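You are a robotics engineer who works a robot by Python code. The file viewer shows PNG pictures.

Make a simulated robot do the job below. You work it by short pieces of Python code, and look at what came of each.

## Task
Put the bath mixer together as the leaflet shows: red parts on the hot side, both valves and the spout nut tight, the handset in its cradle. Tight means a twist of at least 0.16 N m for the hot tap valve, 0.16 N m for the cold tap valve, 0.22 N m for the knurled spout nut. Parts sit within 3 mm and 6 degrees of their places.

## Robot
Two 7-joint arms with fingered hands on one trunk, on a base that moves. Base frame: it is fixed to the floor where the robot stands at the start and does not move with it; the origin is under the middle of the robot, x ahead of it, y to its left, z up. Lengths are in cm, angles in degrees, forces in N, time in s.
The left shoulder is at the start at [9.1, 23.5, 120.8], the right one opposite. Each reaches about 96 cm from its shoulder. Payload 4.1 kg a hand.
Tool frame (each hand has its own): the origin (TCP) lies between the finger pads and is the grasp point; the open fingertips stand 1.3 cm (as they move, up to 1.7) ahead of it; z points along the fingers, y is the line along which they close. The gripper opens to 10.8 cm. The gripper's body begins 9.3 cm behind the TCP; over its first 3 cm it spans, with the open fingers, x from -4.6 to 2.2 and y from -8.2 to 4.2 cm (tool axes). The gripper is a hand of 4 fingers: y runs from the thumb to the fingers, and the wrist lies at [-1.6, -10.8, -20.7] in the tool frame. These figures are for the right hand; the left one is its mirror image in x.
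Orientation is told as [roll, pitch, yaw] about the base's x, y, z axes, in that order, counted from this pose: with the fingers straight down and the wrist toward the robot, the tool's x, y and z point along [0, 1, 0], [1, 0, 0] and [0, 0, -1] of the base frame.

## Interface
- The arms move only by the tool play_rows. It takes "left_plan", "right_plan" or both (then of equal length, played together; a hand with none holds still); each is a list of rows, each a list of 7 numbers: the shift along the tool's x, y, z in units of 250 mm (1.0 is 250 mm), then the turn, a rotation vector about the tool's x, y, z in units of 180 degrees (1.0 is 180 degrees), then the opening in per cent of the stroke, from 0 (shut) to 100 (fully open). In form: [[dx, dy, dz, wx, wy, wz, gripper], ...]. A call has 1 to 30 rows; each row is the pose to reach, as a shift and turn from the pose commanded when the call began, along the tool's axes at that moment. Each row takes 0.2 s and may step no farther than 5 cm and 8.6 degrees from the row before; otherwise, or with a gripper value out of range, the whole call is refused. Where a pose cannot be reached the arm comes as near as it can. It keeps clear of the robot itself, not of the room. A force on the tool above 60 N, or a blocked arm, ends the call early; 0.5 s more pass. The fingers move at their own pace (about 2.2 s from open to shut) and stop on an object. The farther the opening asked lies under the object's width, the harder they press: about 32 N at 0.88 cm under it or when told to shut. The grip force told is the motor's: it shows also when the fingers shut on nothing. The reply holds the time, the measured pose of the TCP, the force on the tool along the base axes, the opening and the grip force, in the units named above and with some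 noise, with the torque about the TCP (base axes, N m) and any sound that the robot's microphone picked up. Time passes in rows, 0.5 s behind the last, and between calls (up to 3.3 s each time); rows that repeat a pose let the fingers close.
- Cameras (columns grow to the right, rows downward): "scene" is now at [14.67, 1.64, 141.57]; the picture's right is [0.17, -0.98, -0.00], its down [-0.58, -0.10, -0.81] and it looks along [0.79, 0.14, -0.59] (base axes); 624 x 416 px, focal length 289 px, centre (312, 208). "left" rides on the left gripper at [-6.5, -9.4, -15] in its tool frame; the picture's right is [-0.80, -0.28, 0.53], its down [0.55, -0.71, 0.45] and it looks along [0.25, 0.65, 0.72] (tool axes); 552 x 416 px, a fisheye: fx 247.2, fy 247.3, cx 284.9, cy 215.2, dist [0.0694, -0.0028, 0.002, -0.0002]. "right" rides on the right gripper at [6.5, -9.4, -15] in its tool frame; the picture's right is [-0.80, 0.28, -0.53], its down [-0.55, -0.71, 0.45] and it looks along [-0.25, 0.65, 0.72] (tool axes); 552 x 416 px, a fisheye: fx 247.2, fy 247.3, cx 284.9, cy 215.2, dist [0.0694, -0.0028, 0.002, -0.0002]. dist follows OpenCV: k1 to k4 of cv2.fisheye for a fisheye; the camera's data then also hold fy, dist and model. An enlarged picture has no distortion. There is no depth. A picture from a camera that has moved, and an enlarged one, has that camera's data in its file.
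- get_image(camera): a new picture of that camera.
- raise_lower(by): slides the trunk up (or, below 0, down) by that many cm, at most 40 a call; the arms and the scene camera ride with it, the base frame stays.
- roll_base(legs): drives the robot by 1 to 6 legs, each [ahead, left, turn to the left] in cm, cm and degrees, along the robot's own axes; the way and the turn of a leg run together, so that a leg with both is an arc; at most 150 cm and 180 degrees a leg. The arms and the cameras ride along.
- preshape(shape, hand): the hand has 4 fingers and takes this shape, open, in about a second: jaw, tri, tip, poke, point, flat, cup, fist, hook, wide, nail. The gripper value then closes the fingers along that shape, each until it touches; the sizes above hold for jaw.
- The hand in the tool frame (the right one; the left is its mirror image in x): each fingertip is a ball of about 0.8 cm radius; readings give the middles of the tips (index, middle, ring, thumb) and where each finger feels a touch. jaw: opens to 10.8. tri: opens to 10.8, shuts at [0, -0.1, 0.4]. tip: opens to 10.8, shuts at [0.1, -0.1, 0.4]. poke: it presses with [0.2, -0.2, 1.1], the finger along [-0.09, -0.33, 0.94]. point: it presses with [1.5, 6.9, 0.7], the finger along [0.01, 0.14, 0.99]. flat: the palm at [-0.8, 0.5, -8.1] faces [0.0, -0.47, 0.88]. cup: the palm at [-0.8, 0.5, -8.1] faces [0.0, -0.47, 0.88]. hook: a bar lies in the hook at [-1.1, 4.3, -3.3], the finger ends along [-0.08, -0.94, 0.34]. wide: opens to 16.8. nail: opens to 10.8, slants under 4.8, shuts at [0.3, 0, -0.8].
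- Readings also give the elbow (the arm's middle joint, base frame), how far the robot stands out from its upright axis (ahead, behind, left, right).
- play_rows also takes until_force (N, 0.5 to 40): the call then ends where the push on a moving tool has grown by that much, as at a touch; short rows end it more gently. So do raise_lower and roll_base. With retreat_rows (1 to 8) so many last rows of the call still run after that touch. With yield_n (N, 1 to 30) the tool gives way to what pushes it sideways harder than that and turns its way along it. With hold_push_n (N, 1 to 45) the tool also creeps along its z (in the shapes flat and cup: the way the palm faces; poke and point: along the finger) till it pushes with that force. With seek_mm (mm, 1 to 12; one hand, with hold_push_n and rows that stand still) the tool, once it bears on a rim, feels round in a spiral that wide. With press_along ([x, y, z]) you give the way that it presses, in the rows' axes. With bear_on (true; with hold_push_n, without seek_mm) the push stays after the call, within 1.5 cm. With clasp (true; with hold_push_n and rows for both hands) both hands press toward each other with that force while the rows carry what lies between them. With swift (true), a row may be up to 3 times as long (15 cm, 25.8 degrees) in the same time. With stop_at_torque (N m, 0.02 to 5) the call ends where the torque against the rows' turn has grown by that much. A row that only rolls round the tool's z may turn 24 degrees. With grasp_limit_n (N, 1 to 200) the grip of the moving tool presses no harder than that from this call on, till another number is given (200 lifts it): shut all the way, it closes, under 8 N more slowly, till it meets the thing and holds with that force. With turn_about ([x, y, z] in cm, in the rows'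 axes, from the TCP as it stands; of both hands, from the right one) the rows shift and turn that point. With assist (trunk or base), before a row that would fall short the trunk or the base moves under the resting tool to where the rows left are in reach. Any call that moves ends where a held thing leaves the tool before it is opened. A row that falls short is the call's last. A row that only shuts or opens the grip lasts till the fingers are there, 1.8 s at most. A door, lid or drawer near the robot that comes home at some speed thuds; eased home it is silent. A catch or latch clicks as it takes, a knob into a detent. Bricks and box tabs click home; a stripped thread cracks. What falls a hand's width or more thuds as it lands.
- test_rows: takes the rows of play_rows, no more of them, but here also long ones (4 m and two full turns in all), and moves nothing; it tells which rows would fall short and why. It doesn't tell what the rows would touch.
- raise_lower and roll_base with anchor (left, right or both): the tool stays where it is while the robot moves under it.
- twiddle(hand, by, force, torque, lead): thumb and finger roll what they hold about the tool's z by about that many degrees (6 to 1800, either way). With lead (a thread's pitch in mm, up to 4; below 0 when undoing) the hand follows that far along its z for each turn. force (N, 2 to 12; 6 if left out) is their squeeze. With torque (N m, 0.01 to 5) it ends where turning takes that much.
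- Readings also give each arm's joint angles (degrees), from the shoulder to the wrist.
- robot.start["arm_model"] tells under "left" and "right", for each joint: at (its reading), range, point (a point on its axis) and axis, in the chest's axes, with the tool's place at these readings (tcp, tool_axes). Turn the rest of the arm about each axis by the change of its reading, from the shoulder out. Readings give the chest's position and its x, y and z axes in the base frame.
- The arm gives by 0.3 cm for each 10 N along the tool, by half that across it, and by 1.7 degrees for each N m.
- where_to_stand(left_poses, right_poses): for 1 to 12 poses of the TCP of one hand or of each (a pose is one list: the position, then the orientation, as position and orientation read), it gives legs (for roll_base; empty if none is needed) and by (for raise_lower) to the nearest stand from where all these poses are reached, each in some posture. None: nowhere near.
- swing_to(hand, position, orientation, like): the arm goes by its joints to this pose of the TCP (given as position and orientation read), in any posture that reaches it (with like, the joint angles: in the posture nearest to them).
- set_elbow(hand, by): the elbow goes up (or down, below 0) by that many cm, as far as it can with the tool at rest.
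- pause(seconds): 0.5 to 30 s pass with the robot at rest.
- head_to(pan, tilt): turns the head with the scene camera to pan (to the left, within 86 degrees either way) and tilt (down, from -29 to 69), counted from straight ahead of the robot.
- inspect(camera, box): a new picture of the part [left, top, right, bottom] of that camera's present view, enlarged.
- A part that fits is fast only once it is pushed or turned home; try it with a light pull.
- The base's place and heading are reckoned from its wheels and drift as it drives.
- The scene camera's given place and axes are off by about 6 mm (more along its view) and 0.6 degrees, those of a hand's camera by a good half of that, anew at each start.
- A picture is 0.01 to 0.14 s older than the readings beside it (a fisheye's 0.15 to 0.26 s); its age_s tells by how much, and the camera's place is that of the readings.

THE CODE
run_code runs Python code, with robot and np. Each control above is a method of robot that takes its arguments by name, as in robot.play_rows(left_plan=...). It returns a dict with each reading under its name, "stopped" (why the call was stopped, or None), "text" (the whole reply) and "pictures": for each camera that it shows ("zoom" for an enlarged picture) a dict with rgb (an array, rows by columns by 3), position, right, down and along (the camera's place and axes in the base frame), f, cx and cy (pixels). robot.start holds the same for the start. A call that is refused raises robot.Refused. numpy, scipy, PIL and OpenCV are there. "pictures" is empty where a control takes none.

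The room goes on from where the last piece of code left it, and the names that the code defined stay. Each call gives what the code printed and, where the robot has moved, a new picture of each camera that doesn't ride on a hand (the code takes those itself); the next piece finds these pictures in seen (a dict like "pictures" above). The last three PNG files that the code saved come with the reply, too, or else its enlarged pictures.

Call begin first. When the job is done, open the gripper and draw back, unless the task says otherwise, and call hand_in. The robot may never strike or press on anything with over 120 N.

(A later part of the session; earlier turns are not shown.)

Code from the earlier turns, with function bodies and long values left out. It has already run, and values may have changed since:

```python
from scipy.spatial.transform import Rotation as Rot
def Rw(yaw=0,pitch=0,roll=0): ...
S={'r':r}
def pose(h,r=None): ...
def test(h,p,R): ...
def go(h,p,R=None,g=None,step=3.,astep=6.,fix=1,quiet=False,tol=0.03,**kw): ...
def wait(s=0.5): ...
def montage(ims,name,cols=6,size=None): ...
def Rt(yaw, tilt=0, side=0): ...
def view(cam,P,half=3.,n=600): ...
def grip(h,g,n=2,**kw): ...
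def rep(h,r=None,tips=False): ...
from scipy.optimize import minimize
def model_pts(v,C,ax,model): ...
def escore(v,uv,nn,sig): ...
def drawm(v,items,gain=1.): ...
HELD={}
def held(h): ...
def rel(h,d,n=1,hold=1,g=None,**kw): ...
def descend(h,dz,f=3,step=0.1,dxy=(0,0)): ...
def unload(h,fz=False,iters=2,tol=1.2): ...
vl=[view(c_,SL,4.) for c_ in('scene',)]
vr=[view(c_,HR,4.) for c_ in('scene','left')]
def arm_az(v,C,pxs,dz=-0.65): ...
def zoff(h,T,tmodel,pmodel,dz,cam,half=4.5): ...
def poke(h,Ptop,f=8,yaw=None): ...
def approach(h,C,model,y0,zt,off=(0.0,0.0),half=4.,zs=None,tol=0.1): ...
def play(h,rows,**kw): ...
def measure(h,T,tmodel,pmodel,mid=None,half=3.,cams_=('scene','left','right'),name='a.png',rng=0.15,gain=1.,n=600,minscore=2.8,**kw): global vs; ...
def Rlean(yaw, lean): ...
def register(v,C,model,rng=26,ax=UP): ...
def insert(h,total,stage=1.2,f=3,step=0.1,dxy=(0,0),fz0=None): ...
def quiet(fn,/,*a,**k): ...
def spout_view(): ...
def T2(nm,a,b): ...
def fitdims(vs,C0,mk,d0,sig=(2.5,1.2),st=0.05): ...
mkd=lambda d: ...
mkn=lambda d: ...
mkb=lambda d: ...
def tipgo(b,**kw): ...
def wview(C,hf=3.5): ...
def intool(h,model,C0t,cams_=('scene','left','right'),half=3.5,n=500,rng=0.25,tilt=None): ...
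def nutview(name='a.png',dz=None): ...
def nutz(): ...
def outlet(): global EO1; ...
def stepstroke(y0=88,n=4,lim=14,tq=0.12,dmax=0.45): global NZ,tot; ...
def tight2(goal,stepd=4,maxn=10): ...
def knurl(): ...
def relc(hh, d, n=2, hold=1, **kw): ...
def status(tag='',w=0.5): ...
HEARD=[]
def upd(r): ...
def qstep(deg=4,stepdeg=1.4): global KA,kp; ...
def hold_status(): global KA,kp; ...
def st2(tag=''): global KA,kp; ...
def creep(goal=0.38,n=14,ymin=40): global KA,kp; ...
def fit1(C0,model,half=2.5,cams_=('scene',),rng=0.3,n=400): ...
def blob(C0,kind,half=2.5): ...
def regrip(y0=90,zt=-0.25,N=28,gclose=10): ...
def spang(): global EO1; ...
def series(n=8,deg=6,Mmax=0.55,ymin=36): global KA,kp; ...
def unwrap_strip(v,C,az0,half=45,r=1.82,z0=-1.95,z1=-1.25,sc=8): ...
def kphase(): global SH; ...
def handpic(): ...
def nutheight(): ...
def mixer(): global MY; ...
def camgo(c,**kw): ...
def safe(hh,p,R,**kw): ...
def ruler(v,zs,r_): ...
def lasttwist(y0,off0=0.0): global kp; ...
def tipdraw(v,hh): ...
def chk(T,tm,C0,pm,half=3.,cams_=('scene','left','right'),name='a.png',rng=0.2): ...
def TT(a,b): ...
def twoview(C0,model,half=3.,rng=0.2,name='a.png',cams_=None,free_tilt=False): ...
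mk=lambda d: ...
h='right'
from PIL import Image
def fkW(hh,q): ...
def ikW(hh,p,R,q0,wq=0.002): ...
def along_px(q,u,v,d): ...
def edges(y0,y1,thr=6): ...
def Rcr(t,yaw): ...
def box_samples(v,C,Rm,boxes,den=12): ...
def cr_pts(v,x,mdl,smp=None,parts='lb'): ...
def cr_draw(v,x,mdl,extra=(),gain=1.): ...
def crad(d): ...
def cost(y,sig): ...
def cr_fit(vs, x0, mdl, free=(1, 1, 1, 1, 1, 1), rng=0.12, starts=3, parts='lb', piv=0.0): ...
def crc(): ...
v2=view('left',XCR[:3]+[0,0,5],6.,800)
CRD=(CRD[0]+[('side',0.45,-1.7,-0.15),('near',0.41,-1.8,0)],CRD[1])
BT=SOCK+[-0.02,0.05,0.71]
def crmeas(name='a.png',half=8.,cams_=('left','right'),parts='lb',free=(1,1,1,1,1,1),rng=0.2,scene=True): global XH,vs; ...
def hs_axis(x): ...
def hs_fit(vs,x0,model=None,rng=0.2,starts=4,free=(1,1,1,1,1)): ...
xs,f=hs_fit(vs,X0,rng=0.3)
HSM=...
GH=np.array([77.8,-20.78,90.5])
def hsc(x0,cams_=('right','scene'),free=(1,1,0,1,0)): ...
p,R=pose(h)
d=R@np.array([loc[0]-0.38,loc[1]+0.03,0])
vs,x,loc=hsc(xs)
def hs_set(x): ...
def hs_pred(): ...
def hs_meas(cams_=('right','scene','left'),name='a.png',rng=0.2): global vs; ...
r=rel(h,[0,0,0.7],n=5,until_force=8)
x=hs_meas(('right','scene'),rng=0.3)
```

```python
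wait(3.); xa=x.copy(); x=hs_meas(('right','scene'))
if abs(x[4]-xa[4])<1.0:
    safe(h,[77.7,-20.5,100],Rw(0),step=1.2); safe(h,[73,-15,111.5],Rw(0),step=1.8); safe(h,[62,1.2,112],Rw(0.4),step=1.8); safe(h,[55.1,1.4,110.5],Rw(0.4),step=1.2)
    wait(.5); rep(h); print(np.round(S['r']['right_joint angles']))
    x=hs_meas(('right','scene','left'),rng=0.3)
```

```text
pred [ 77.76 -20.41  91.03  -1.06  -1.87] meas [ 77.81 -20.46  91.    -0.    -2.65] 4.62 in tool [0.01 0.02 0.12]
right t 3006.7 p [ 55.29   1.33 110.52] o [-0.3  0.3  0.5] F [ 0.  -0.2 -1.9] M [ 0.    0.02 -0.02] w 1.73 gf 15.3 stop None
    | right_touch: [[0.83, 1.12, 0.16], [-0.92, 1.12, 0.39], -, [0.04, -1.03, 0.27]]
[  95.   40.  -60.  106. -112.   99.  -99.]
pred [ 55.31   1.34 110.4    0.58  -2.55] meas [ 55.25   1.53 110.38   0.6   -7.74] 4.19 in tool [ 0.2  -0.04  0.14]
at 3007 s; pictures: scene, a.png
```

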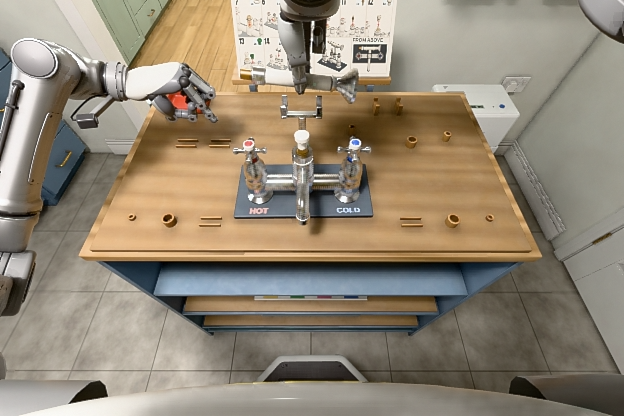

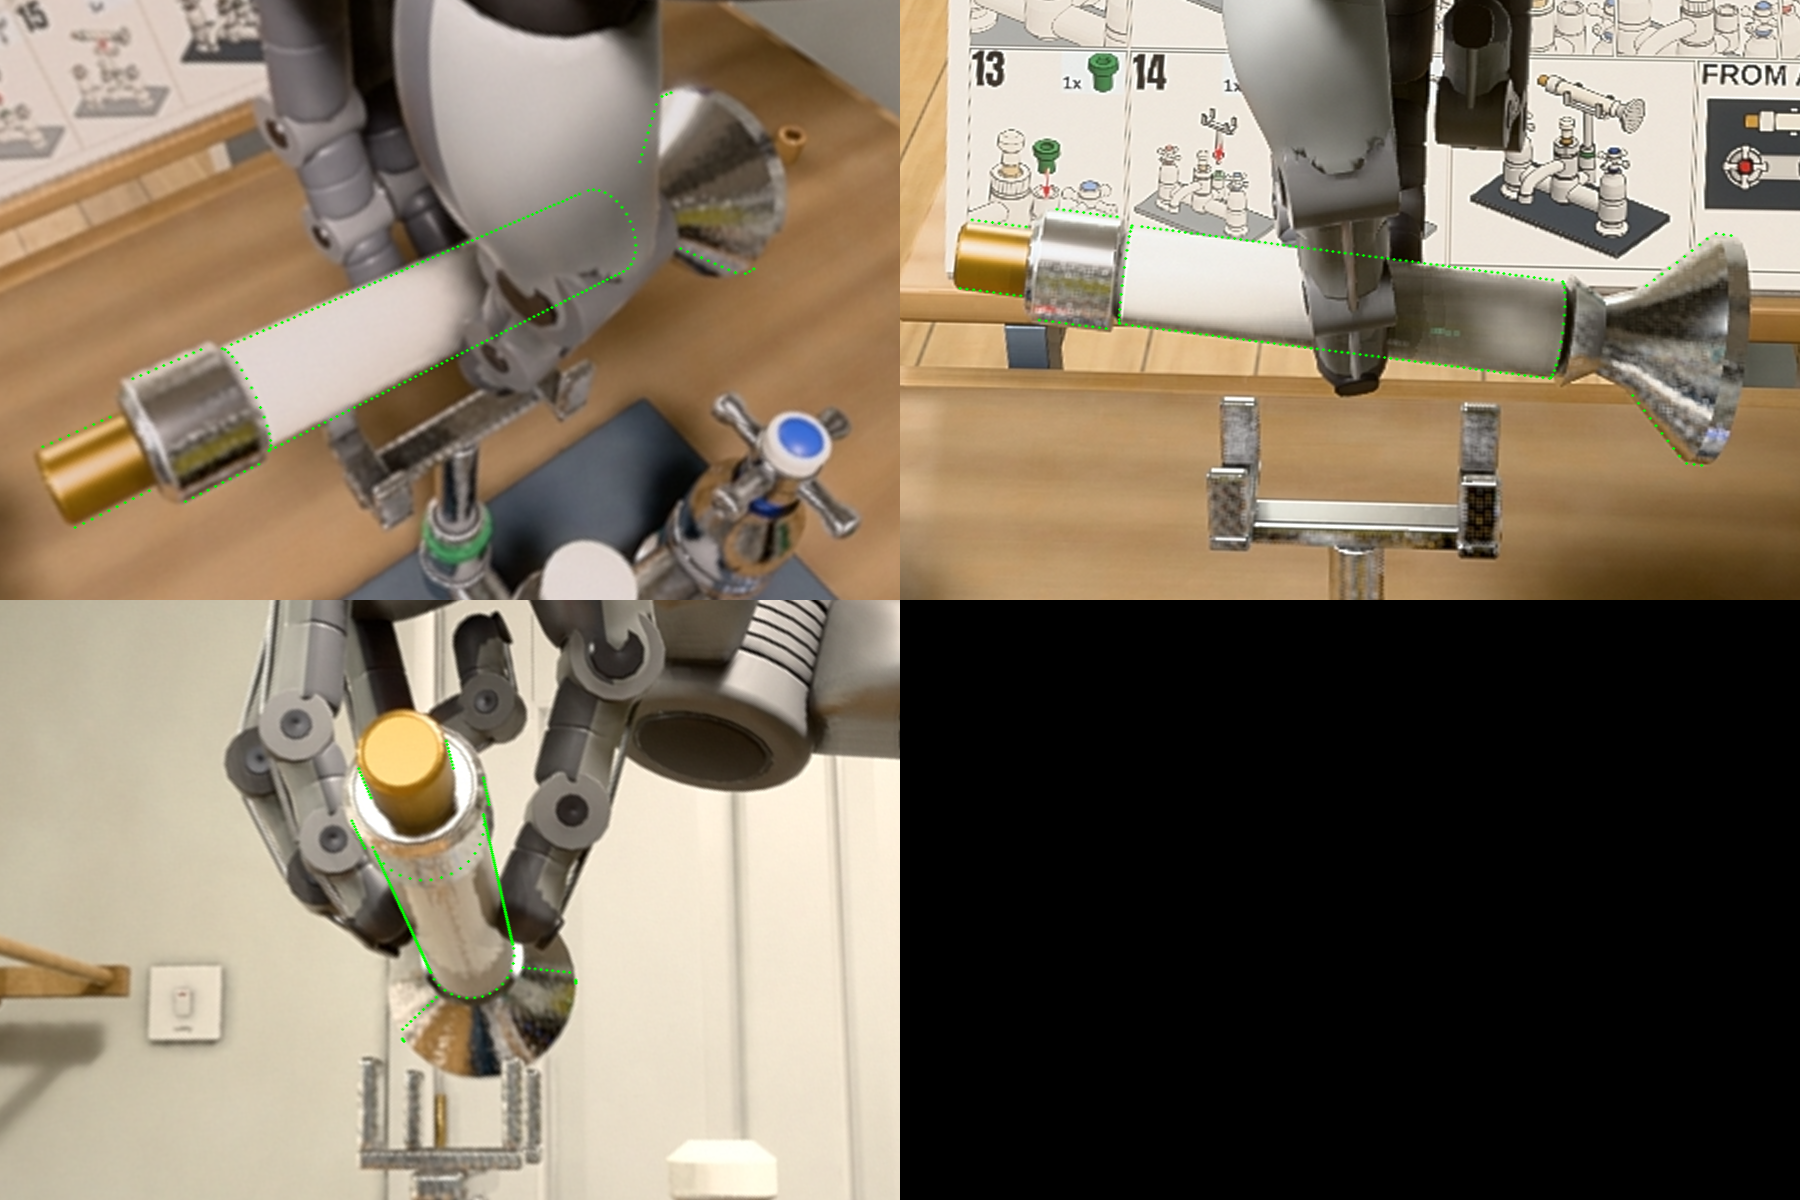

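```python
XC=np.r_[BT,0,0,0.3]
def cr_reg(v,rng=24):
    uv,nn=cr_pts(v,XC,(CRD[0][:3],CRD[1]),parts='lb')
    best=max((escore(v,uv+[a,b],nn,2.5),a,b) for a in range(-rng,rng+1,2) for b in range(-rng,rng+1,2))
    s=minimize(lambda o:-escore(v,uv+o,nn,1.3),np.array(best[1:],float),method='Nelder-Mead',options=dict(initial_simplex=np.array(best[1:],float)+np.array([[0,0],[1.5,0],[0,1.5]]),xatol=.05,fatol=1e-3))
    v['cx']+=s.x[0]; v['cy']+=s.x[1]; return s.x.round(1).tolist(),round(-s.fun,2)
HT=BT+[0,0.27,9.25]
def hs_meas2(x0=None,cams_=('right','scene','left'),name='a.png',rng=0.3,hold=True):
    global vs
    x0=hs_pred() if x0 is None else x0; vs=[v for v in (view(c,(x0[:3]+BT+[0,0,6])/2,10.5,900) for c in cams_) if v is not None]
    regs=[cr_reg(v,16) for v in vs]
    x,f=hs_fit(vs,x0,rng=rng); print(regs,'off',(x[:3]-HT).round(2),'yaw,pitch',x[3:].round(1),'score',round(f,2))
    montage([cr_draw(v,XC,CRD,[(x[:3],hs_axis(x),HSM)])[130:730] for v in vs],name,cols=2)
    if hold: hs_set(x)
    return x
x=hs_meas2()
p,R=pose(h); dR=Rot.from_euler('x',max(-8.,x[4]),degrees=True).as_matrix()
tgt=HT+[0,0,2.4]+dR@(p-x[:3]); print(test(h,tgt,dR@R)[:60])
r=go(h,tgt,dR@R,step=0.8,astep=3,fix=0,until_force=3,quiet=True); wait(.5); rep(h,r)
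x=hs_meas2()
```

```text
[([0.9, -10.4], np.float64(3.75)), ([4.0, -4.0], np.float64(4.16)), ([1.9, -5.5], np.float64(4.07))] off [0.15 0.09 4.5 ] yaw,pitch [ 0.7 -7.7] score 4.3
every row is in reach
right fingertips at the last pose, as 
right t 3008.0 p [ 55.     1.27 108.42] o [-8.   0.2  0.7] F [-1.5 -0.3 -1.1] M [ 0.04 -0.03  0.  ] w 1.73 gf 14.9 stop None
    | right_touch: [[0.9, 1.11, 0.18], [-0.94, 1.12, 0.37], -, [-0.02, -1.12, 0.33]]
code24:12: RuntimeWarning: invalid value encountered in sqrt
  c_=rr_.mean()/dist; d=u*c_+sg*s*np.sqrt(1-c_*c_)
code24:32: RuntimeWarning: invalid value encountered in cast
  x=np.clip(uv[:,0],0,W_-1.001);y=np.clip(uv[:,1],0,H-1.001);x0=x.astype(int);y0=y.astype(int);a=(x-x0)[:,None];b=(y-y0)[:,None]
Traceback (most recent call last):
  File "code251", line 9, in hs_fit
    cand=sorted([(cost(y,3.),tuple(y)) for y in np.vstack([np.zeros(n),rs.randn(400,n)*rng*.6])])[:starts]; out=[]
                  ~~~~^^^^^^
  File "code251", line 8, in cost
    def cost(y,sig): x=mk(y); return -sum(escore(v,*model_pts(v,x[:3],hs_axis(x),model),sig) for v in vs)/len(vs)
                                      ~~~^^^^^^^^^^^^^^^^^^^^^^^^^^^^^^^^^^^^^^^^^^^^^^^^^^^^^^^^^^^^^^^^
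  File "code251", line 8, in <genexpr>
    def cost(y,sig): x=mk(y); return -sum(escore(v,*model_pts(v,x[:3],hs_axis(x),model),sig) for v in vs)/len(vs)
                                          ~~~~~~^^^^^^^^^^^^^^^^^^^^^^^^^^^^^^^^^^^^^^^^^^^^
  File "code24", line 33, in escore
    s=g[y0,x0]*(1-a)*(1-b)+g[y0,x0+1]*a*(1-b)+g[y0+1,x0]*(1-a)*b+g[y0+1,x0+1]*a*b
      ~^^^^^^^
IndexError: index -9223372036854775808 is out of bounds for axis 0 with size 900
at 3009 s; pictures: scene, a.png
```

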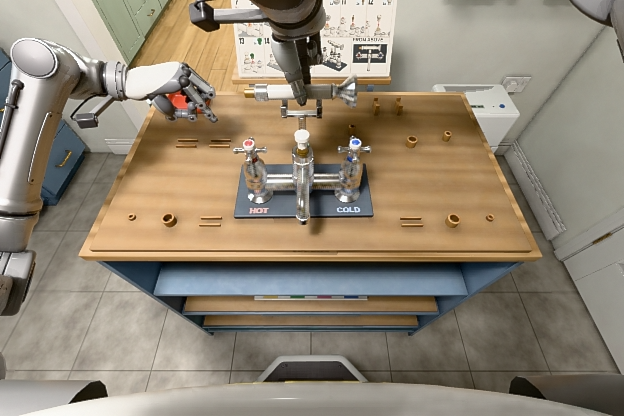

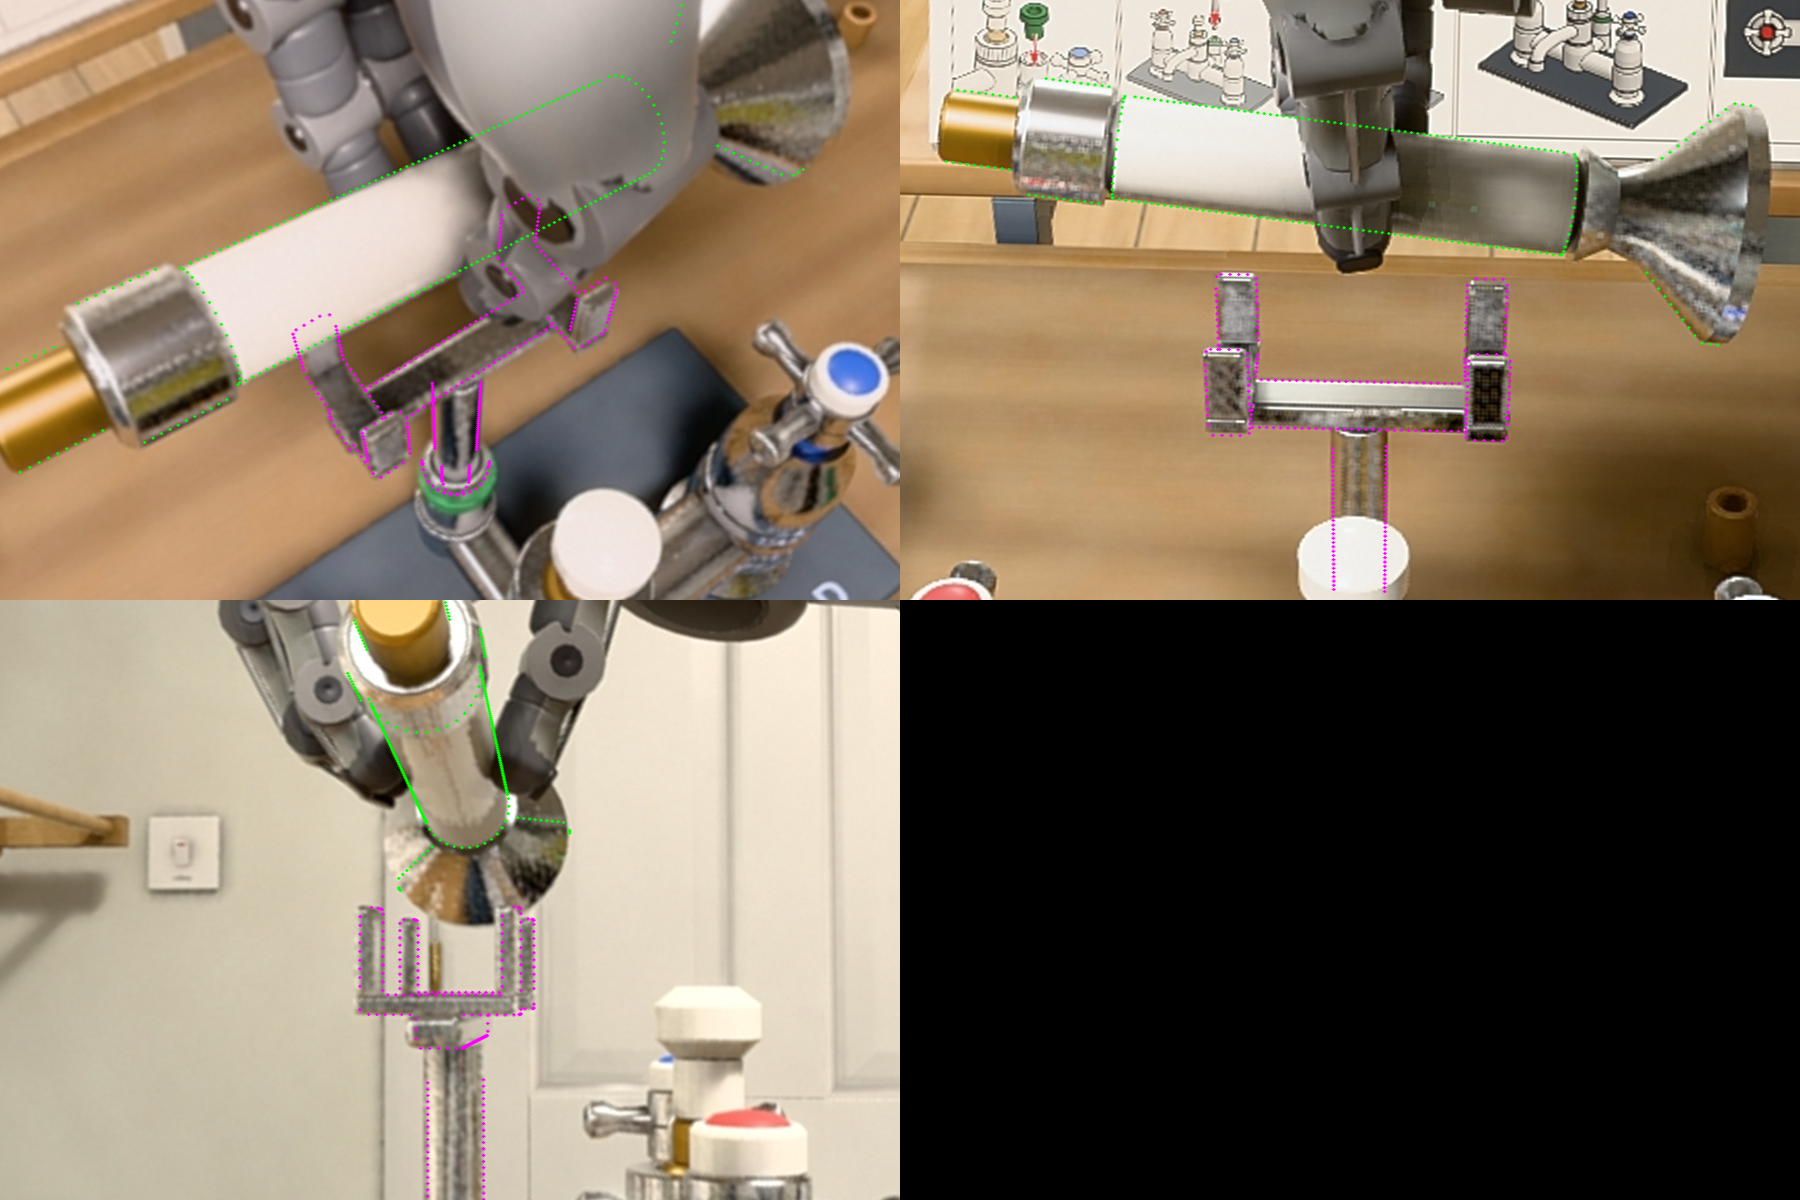

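```python
HSE=[('rim',0.79,-8.85,0),('rim',1.3,-6.9,0),('rim',2.72,8.5,0)]
def hs_model(v): return HSE if v['cam']=='left' and abs(v['along'][1])>0.93 else HSM
def hs_fit(vs,x0,model=None,rng=0.2,starts=4,free=(1,1,1,1,1)):
    x0=np.array(x0,float); sc=np.array([1,1,1,8.,8.])*np.array(free); idx=sc>0; n=idx.sum(); rs=np.random.RandomState(0)
    def mk(y): x=x0.copy(); x[idx]+=y*sc[idx]; return x
    def cost(y,sig): x=mk(y); return -sum(escore(v,*model_pts(v,x[:3],hs_axis(x),hs_model(v)),sig) for v in vs)/len(vs)
    cand=sorted([(cost(y,3.),tuple(y)) for y in np.vstack([np.zeros(n),rs.randn(400,n)*rng*.6])])[:starts]; out=[]
    for _,y in cand:
        y=np.array(y)
        for sig,st in((3.,.06),(1.3,.025)):
            s=minimize(cost,y,args=(sig,),method='Nelder-Mead',options=dict(initial_simplex=y+np.vstack([np.zeros(n),np.eye(n)*st]),xatol=.002,fatol=1e-3,maxfev=350)); y=s.x
        out.append((s.fun,tuple(y)))
    f,y=min(out); return mk(np.array(y)),-f
def hs_meas2(x0=None,cams_=('right','scene','left'),name='a.png',rng=0.3,hold=True):
    global vs
    x0=hs_pred() if x0 is None else x0; vs=[v for v in (view(c,(x0[:3]+BT+[0,0,7])/2,10.5,900) for c in cams_) if v is not None]
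    regs=[cr_reg(v,16) for v in vs]
    x,f=hs_fit(vs,x0,rng=rng); print(regs,'off',(x[:3]-HT).round(2),'yaw,pitch',x[3:].round(1),'score',round(f,2))
    montage([cr_draw(v,XC,CRD,[(x[:3],hs_axis(x),hs_model(v))])[130:730] for v in vs],name,cols=2)
    if hold: hs_set(x)
    return x
x=hs_meas2()
```

```text
[([-0.7, -6.4], np.float64(3.31)), ([4.1, -4.2], np.float64(4.2)), ([1.2, -3.1], np.float64(4.13))] off [-0.12 -0.05  2.49] yaw,pitch [ 1.4 -0.4] score 4.29
at 3009 s; pictures: a.png
```

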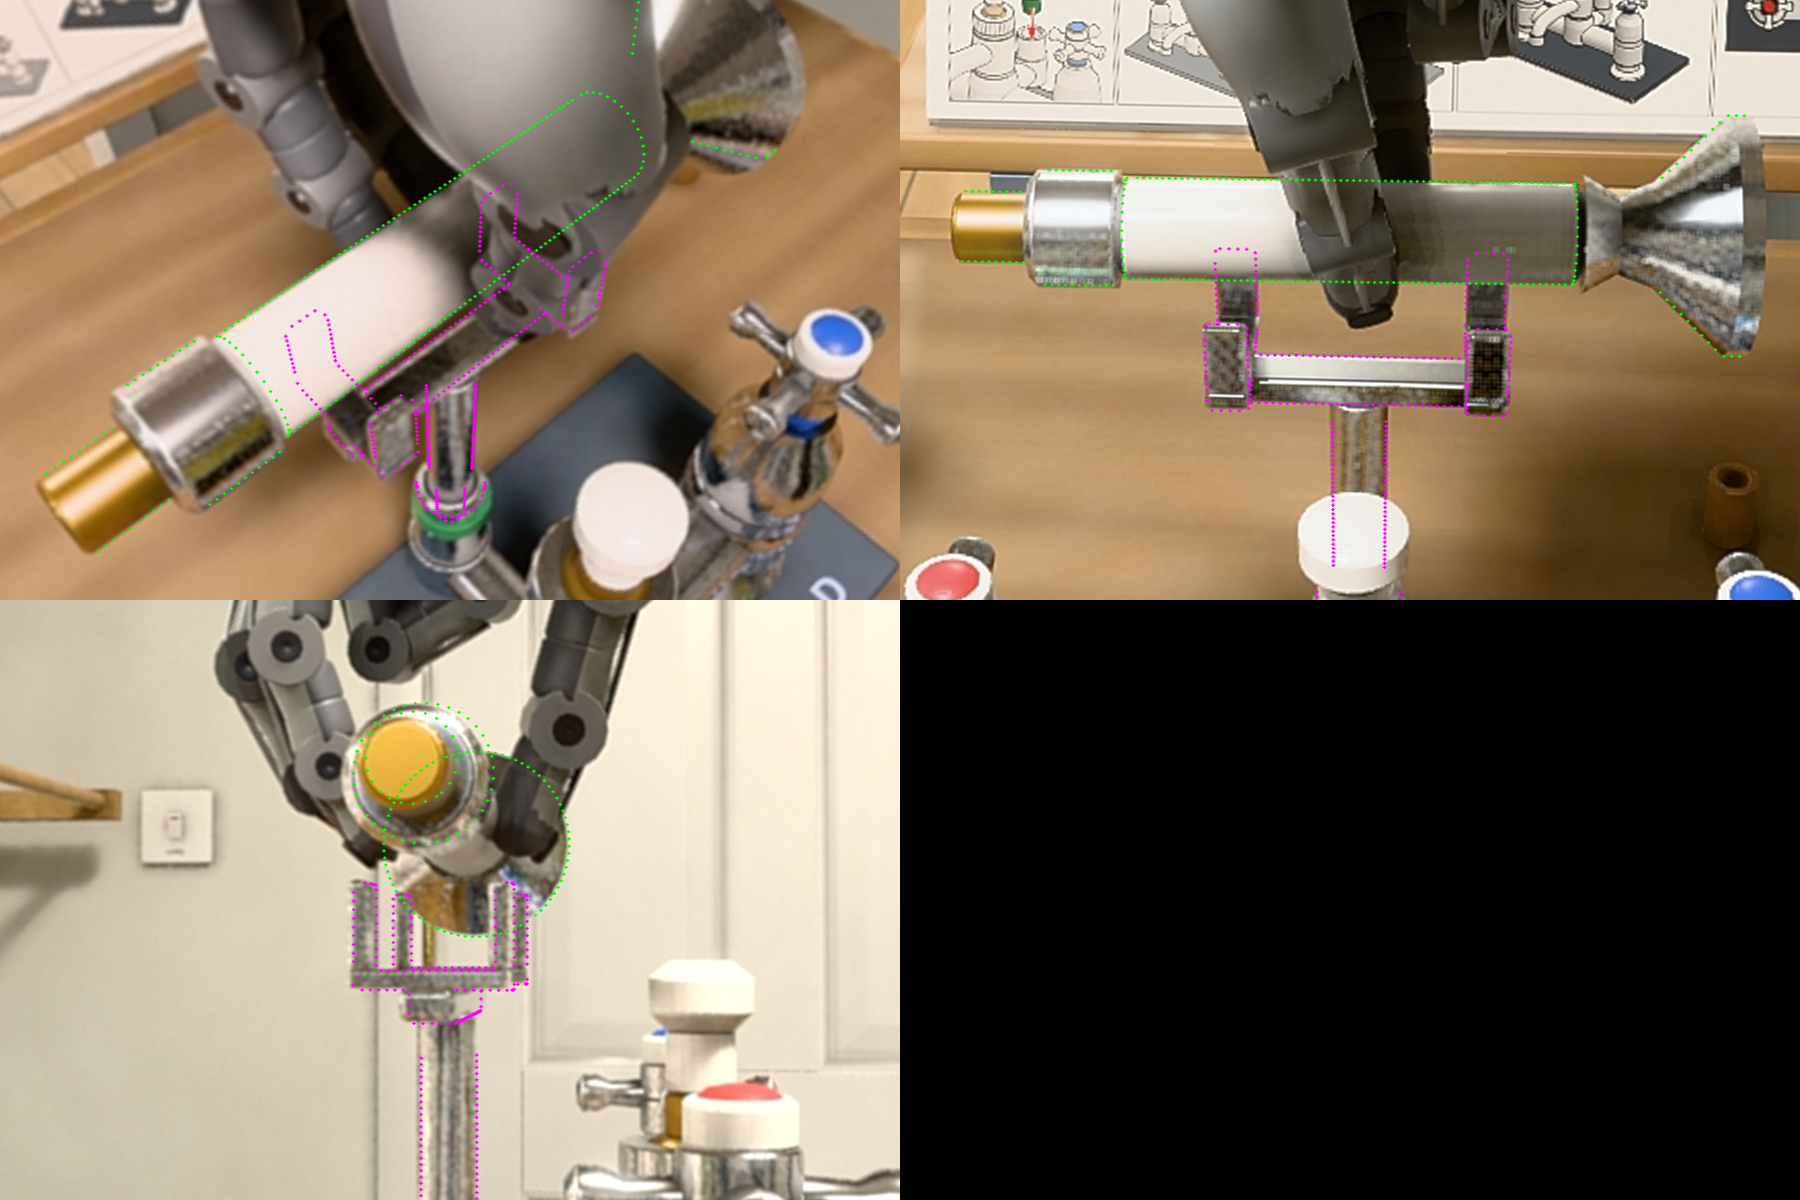

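```python
r=rel(h,[0.06,0.03,-1.9],n=12,until_force=2.5); wait(.5); rep(h,r); rep(h)
x=hs_meas2()
```

```text
right t 3011.6 p [ 54.95   1.22 106.56] o [-7.9  0.2  0.7] F [-0.9  0.7 -1.4] M [ 0.05 -0.02  0.01] w 1.72 gf 15.2 stop None
    | right_touch: [[0.9, 1.2, 0.22], [-0.89, 1.16, 0.39], -, [0.0, -1.21, 0.3]]
right t 3012.1 p [ 54.95   1.22 106.57] o [-7.9  0.2  0.7] F [ 0.  -0.  -1.7] M [ 0.05 -0.02  0.02] w 1.72 gf 15.3 stop None
    | right_touch: [[0.9, 1.12, 0.26], [-0.88, 1.11, 0.37], -, [0.02, -1.1, 0.28]]
[([6.4, -7.5], np.float64(3.11)), ([3.7, -3.8], np.float64(3.8)), ([1.1, -2.8], np.float64(3.56))] off [-0.21 -0.03  0.71] yaw,pitch [ 2.  -1.2] score 4.09
at 3012 s; pictures: scene, a.png
```

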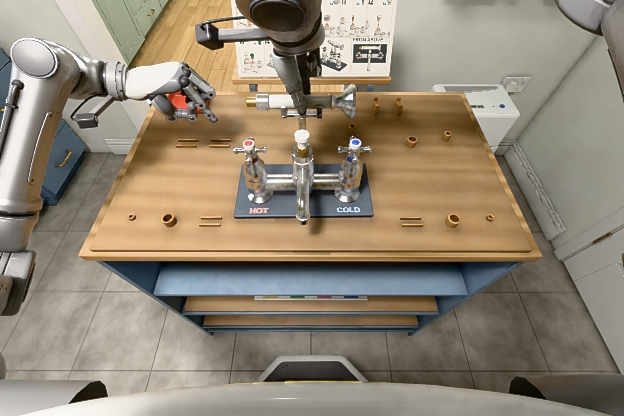

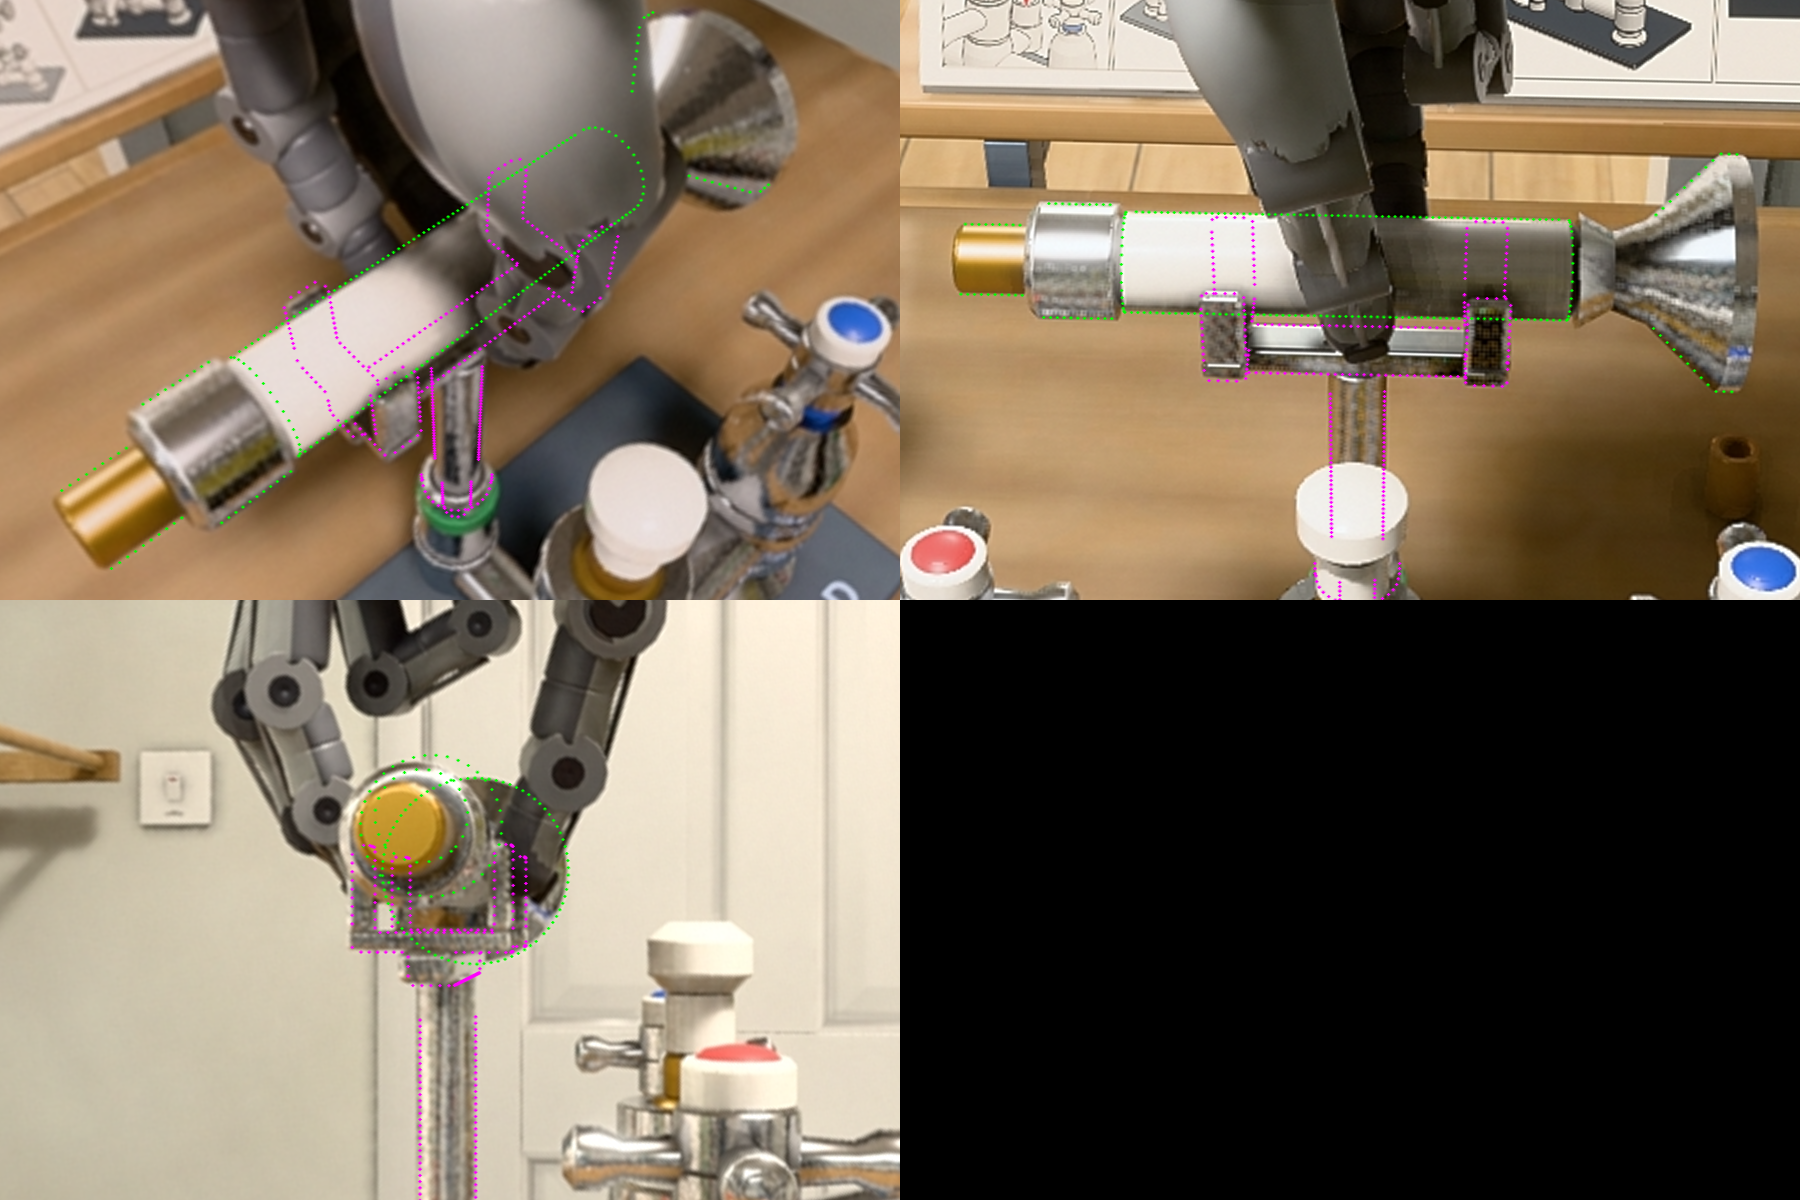

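```python
r=descend(h,0.95,f=2.2,step=0.08)
print(HEARD[-1])
x=hs_meas2()
```

```text
right t 3014.7 p [ 55.05   1.34 105.94] o [-7.9  0.2  0.7] F [ 0.1 -0.8 -0.4] M [ 0.05  0.01 -0.03] w 1.73 gf 15.5 stop stopped in row 10 (right hand): the force on the tool changed by as much as was asked; the commanded pose now lies on the row's line, as far along as the tool got
    | right_touch: [[0.92, 1.07, 0.19], [-0.92, 1.03, 0.45], -, [0.02, -1.06, 0.21]]
    | stopped in row 10 (right hand): the force on the tool changed by as much as was asked; the commanded pose now lies on the row's line, as far along as the tool got
right t 3015.3 p [ 55.05   1.34 105.94] o [-7.9  0.2  0.7] F [-0.7 -0.1  0.2] M [-0.01  0.02  0.  ] w 1.73 gf 15.1 stop None
    | right_touch: [[0.9, 1.13, 0.2], [-0.87, 1.05, 0.39], -, [-0.02, -1.14, 0.29]]
(2951.3, 'heard: snap')
[([-1.6, -0.6], np.float64(2.89)), ([3.8, -4.6], np.float64(3.62)), ([0.7, -5.6], np.float64(3.51))] off [ 0.01  0.   -0.05] yaw,pitch [ 0.7 -0.2] score 4.58
at 3015 s; pictures: scene, a.png
```

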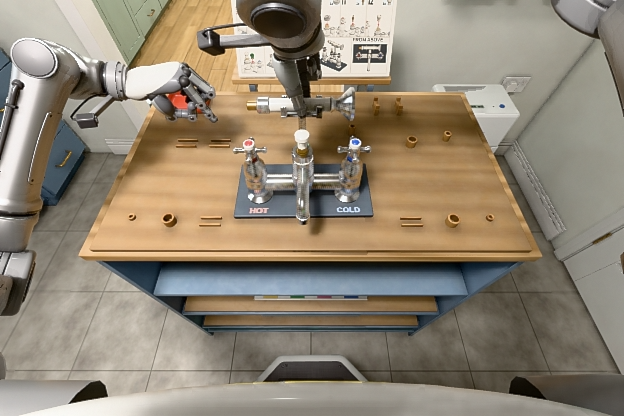

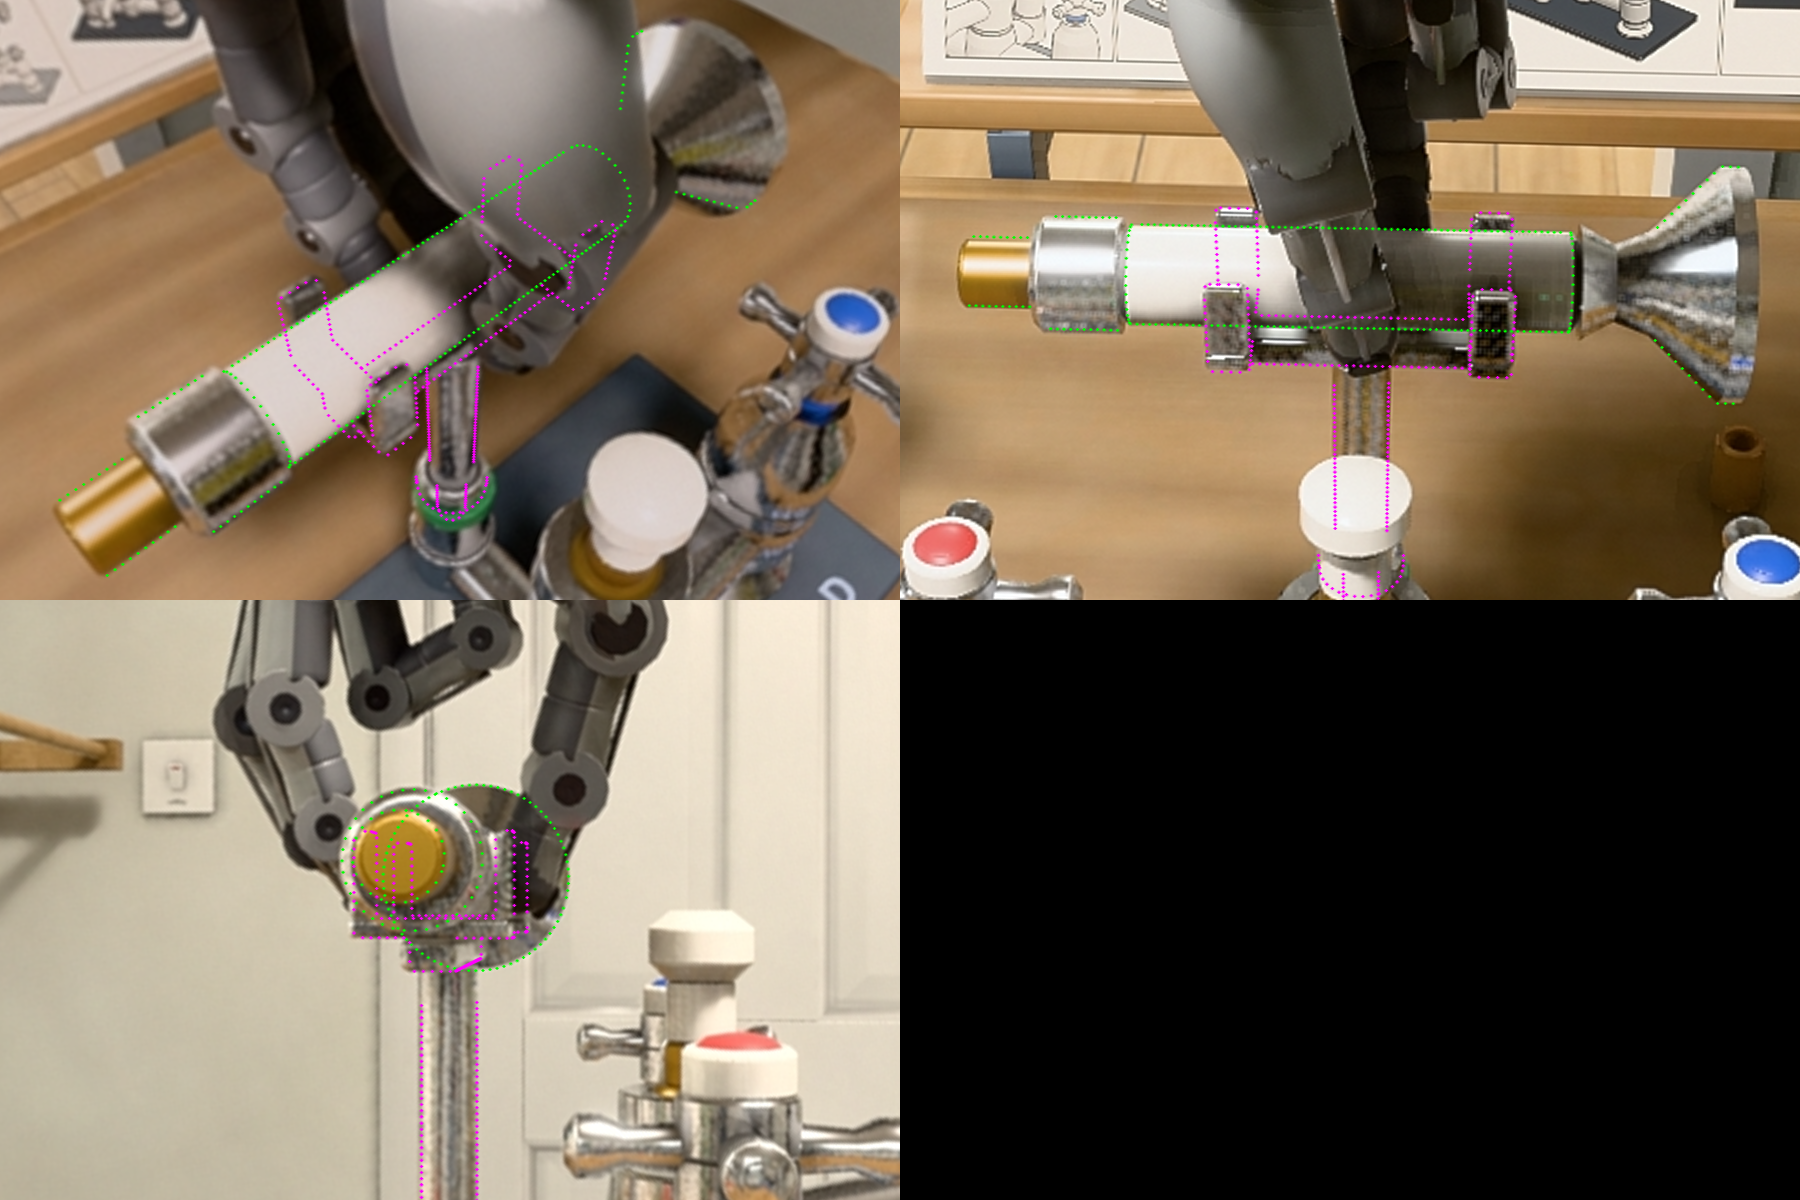

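```python
r=grip(h,11,n=2,grasp_limit_n=5); r=grip(h,31,n=3); wait(.5); rep(h)
r=rel(h,[0,0,3.5],n=8,until_force=2.5); rep(h,r)
if not r.get('stopped'):
    p,R=pose(h); safe(h,[p[0],p[1]-1,116],Rw(0),step=1.5)
wait(1.); print(HEARD[-1])
x=hs_meas2(x0=x,hold=False)
```

```text
right t 3018.4 p [ 55.06   1.35 105.95] o [-8.   0.2  0.7] F [-0.1  0.5  0. ] M [ 0.    0.03 -0.02] w 3.27 gf 0.0 stop None
right t 3020.5 p [ 55.07   1.36 109.53] o [-8.   0.2  0.7] F [0.4 0.1 0.1] M [-0.01  0.02  0.02] w 3.27 gf 0.0 stop None
(2951.3, 'heard: snap')
[([5.5, 0.1], np.float64(3.28)), ([3.6, -2.2], np.float64(3.64)), ([0.6, -5.1], np.float64(3.51))] off [-0.01 -0.01  0.02] yaw,pitch [ 0.8 -0.3] score 5.35
at 3023 s; pictures: scene, a.png
```

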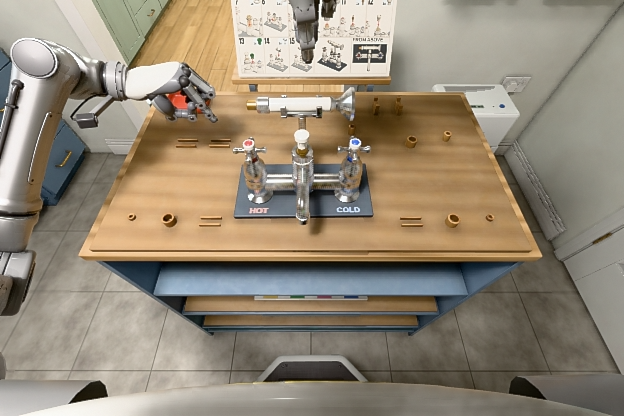

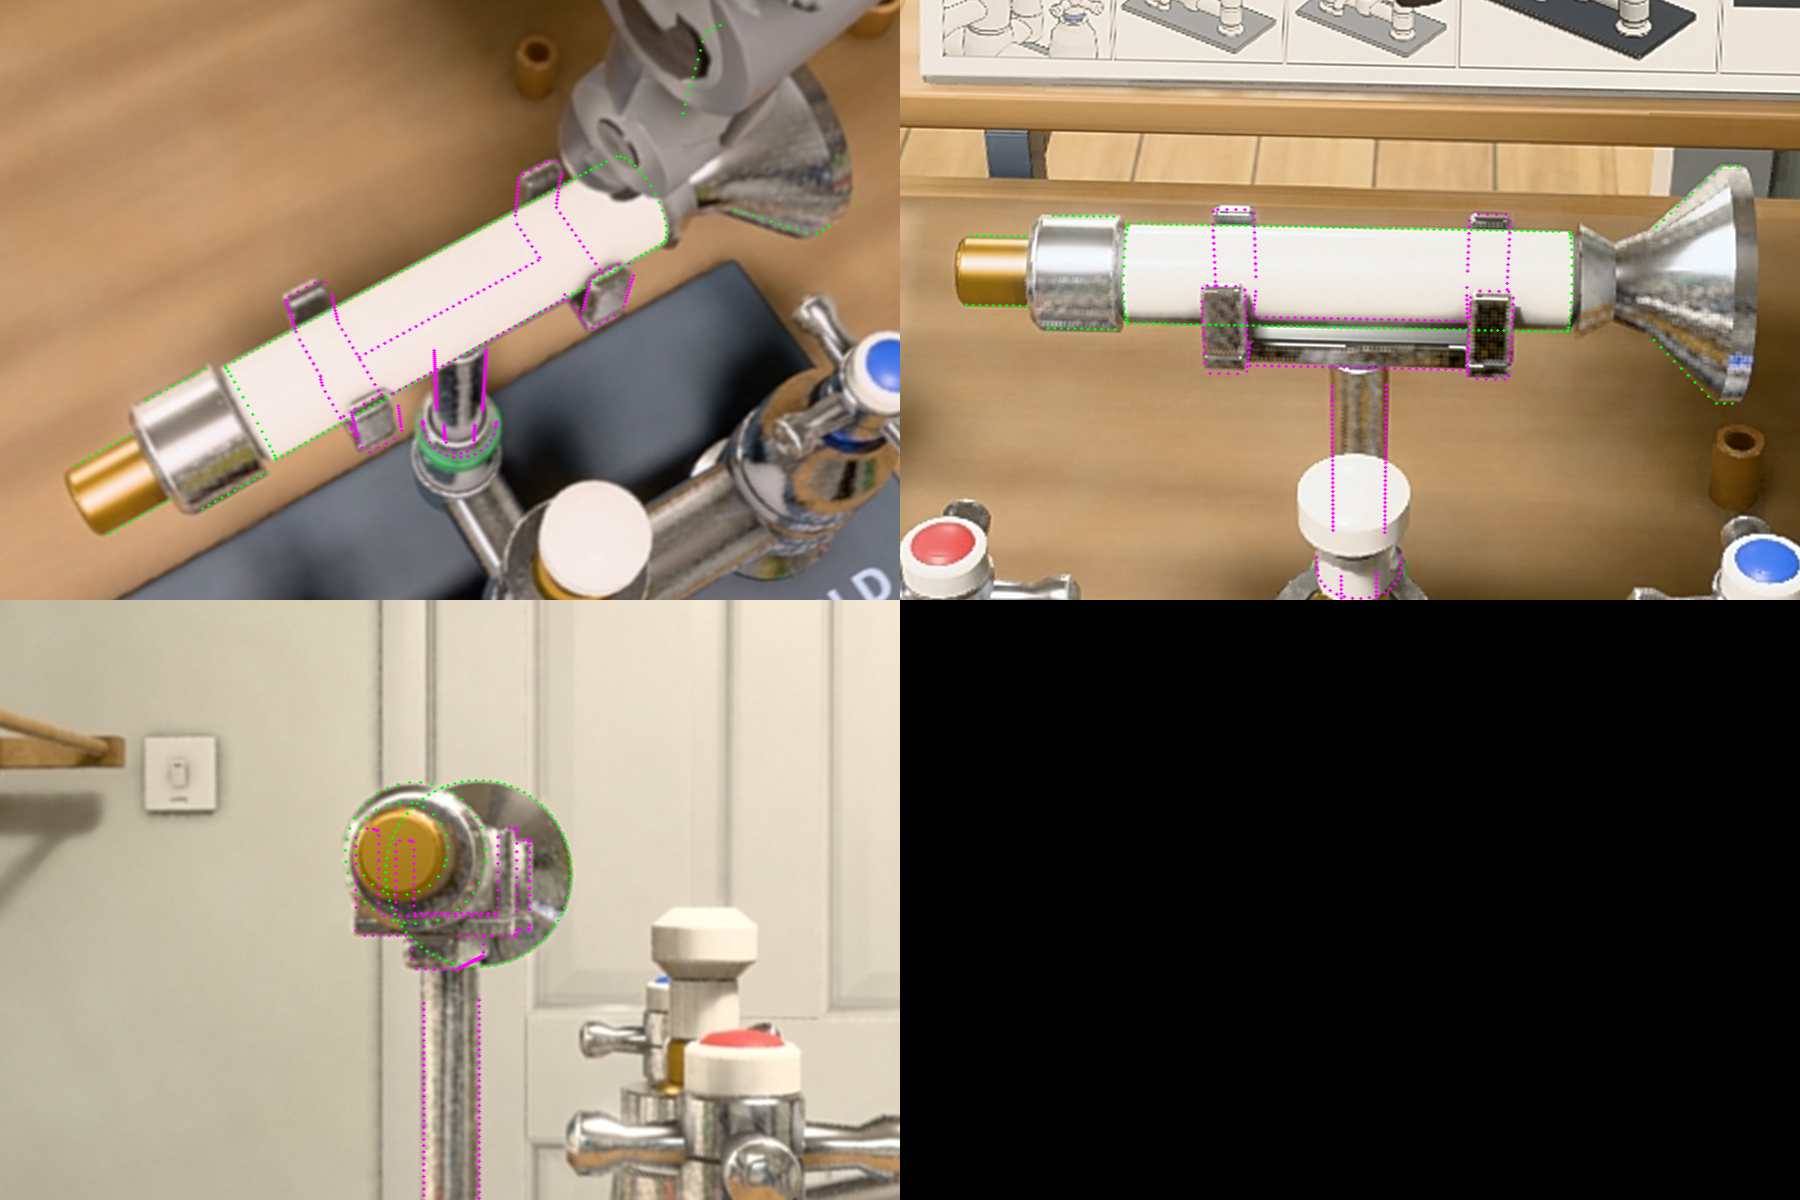

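```python
safe(h,[56,-24,118],Rt(20,10)); wait(.5)
ims=mixer()
v=view('scene',[49.5,1.1,97],17,1100); Image.fromarray(v['rgb']).save('a.png')
safe(h,[52,-22,108],Rt(50,30)); wait(.5); rep(h)
vl=view('left',[50,1.1,98],11.5,900); vr=view('right',[50,1.1,98],13,900)
montage([vl['rgb'],vr['rgb']],'b.png',cols=2)
```

```text
[ 49.05  10.03 102.8 ] [ 49.17  -7.88 102.8 ] [ 49.12   0.93 100.9 ] mixer yaw 0.39 spout -0.1
right hand would fall short: row 2, 3 (row 2: joint 7 at its end (1 is at the shoulder); short by 0.3 cm and 1.0 degrees; another posture of the arm reaches the last pose; with assist the robot looks for a place from whi
Traceback (most recent call last):
  File "code262", line 4, in <module>
    safe(h,[52,-22,108],Rt(50,30)); wait(.5); rep(h)
    ~~~~^^^^^^^^^^^^^^^^^^^^^^^^^^
  File "code191", line 4, in safe
    if 'every row' not in t: print(t[:220]); raise RuntimeError('not in reach')
                                             ^^^^^^^^^^^^^^^^^^^^^^^^^^^^^^^^^^
RuntimeError: not in reach
at 3026 s; pictures: scene, a.png
```

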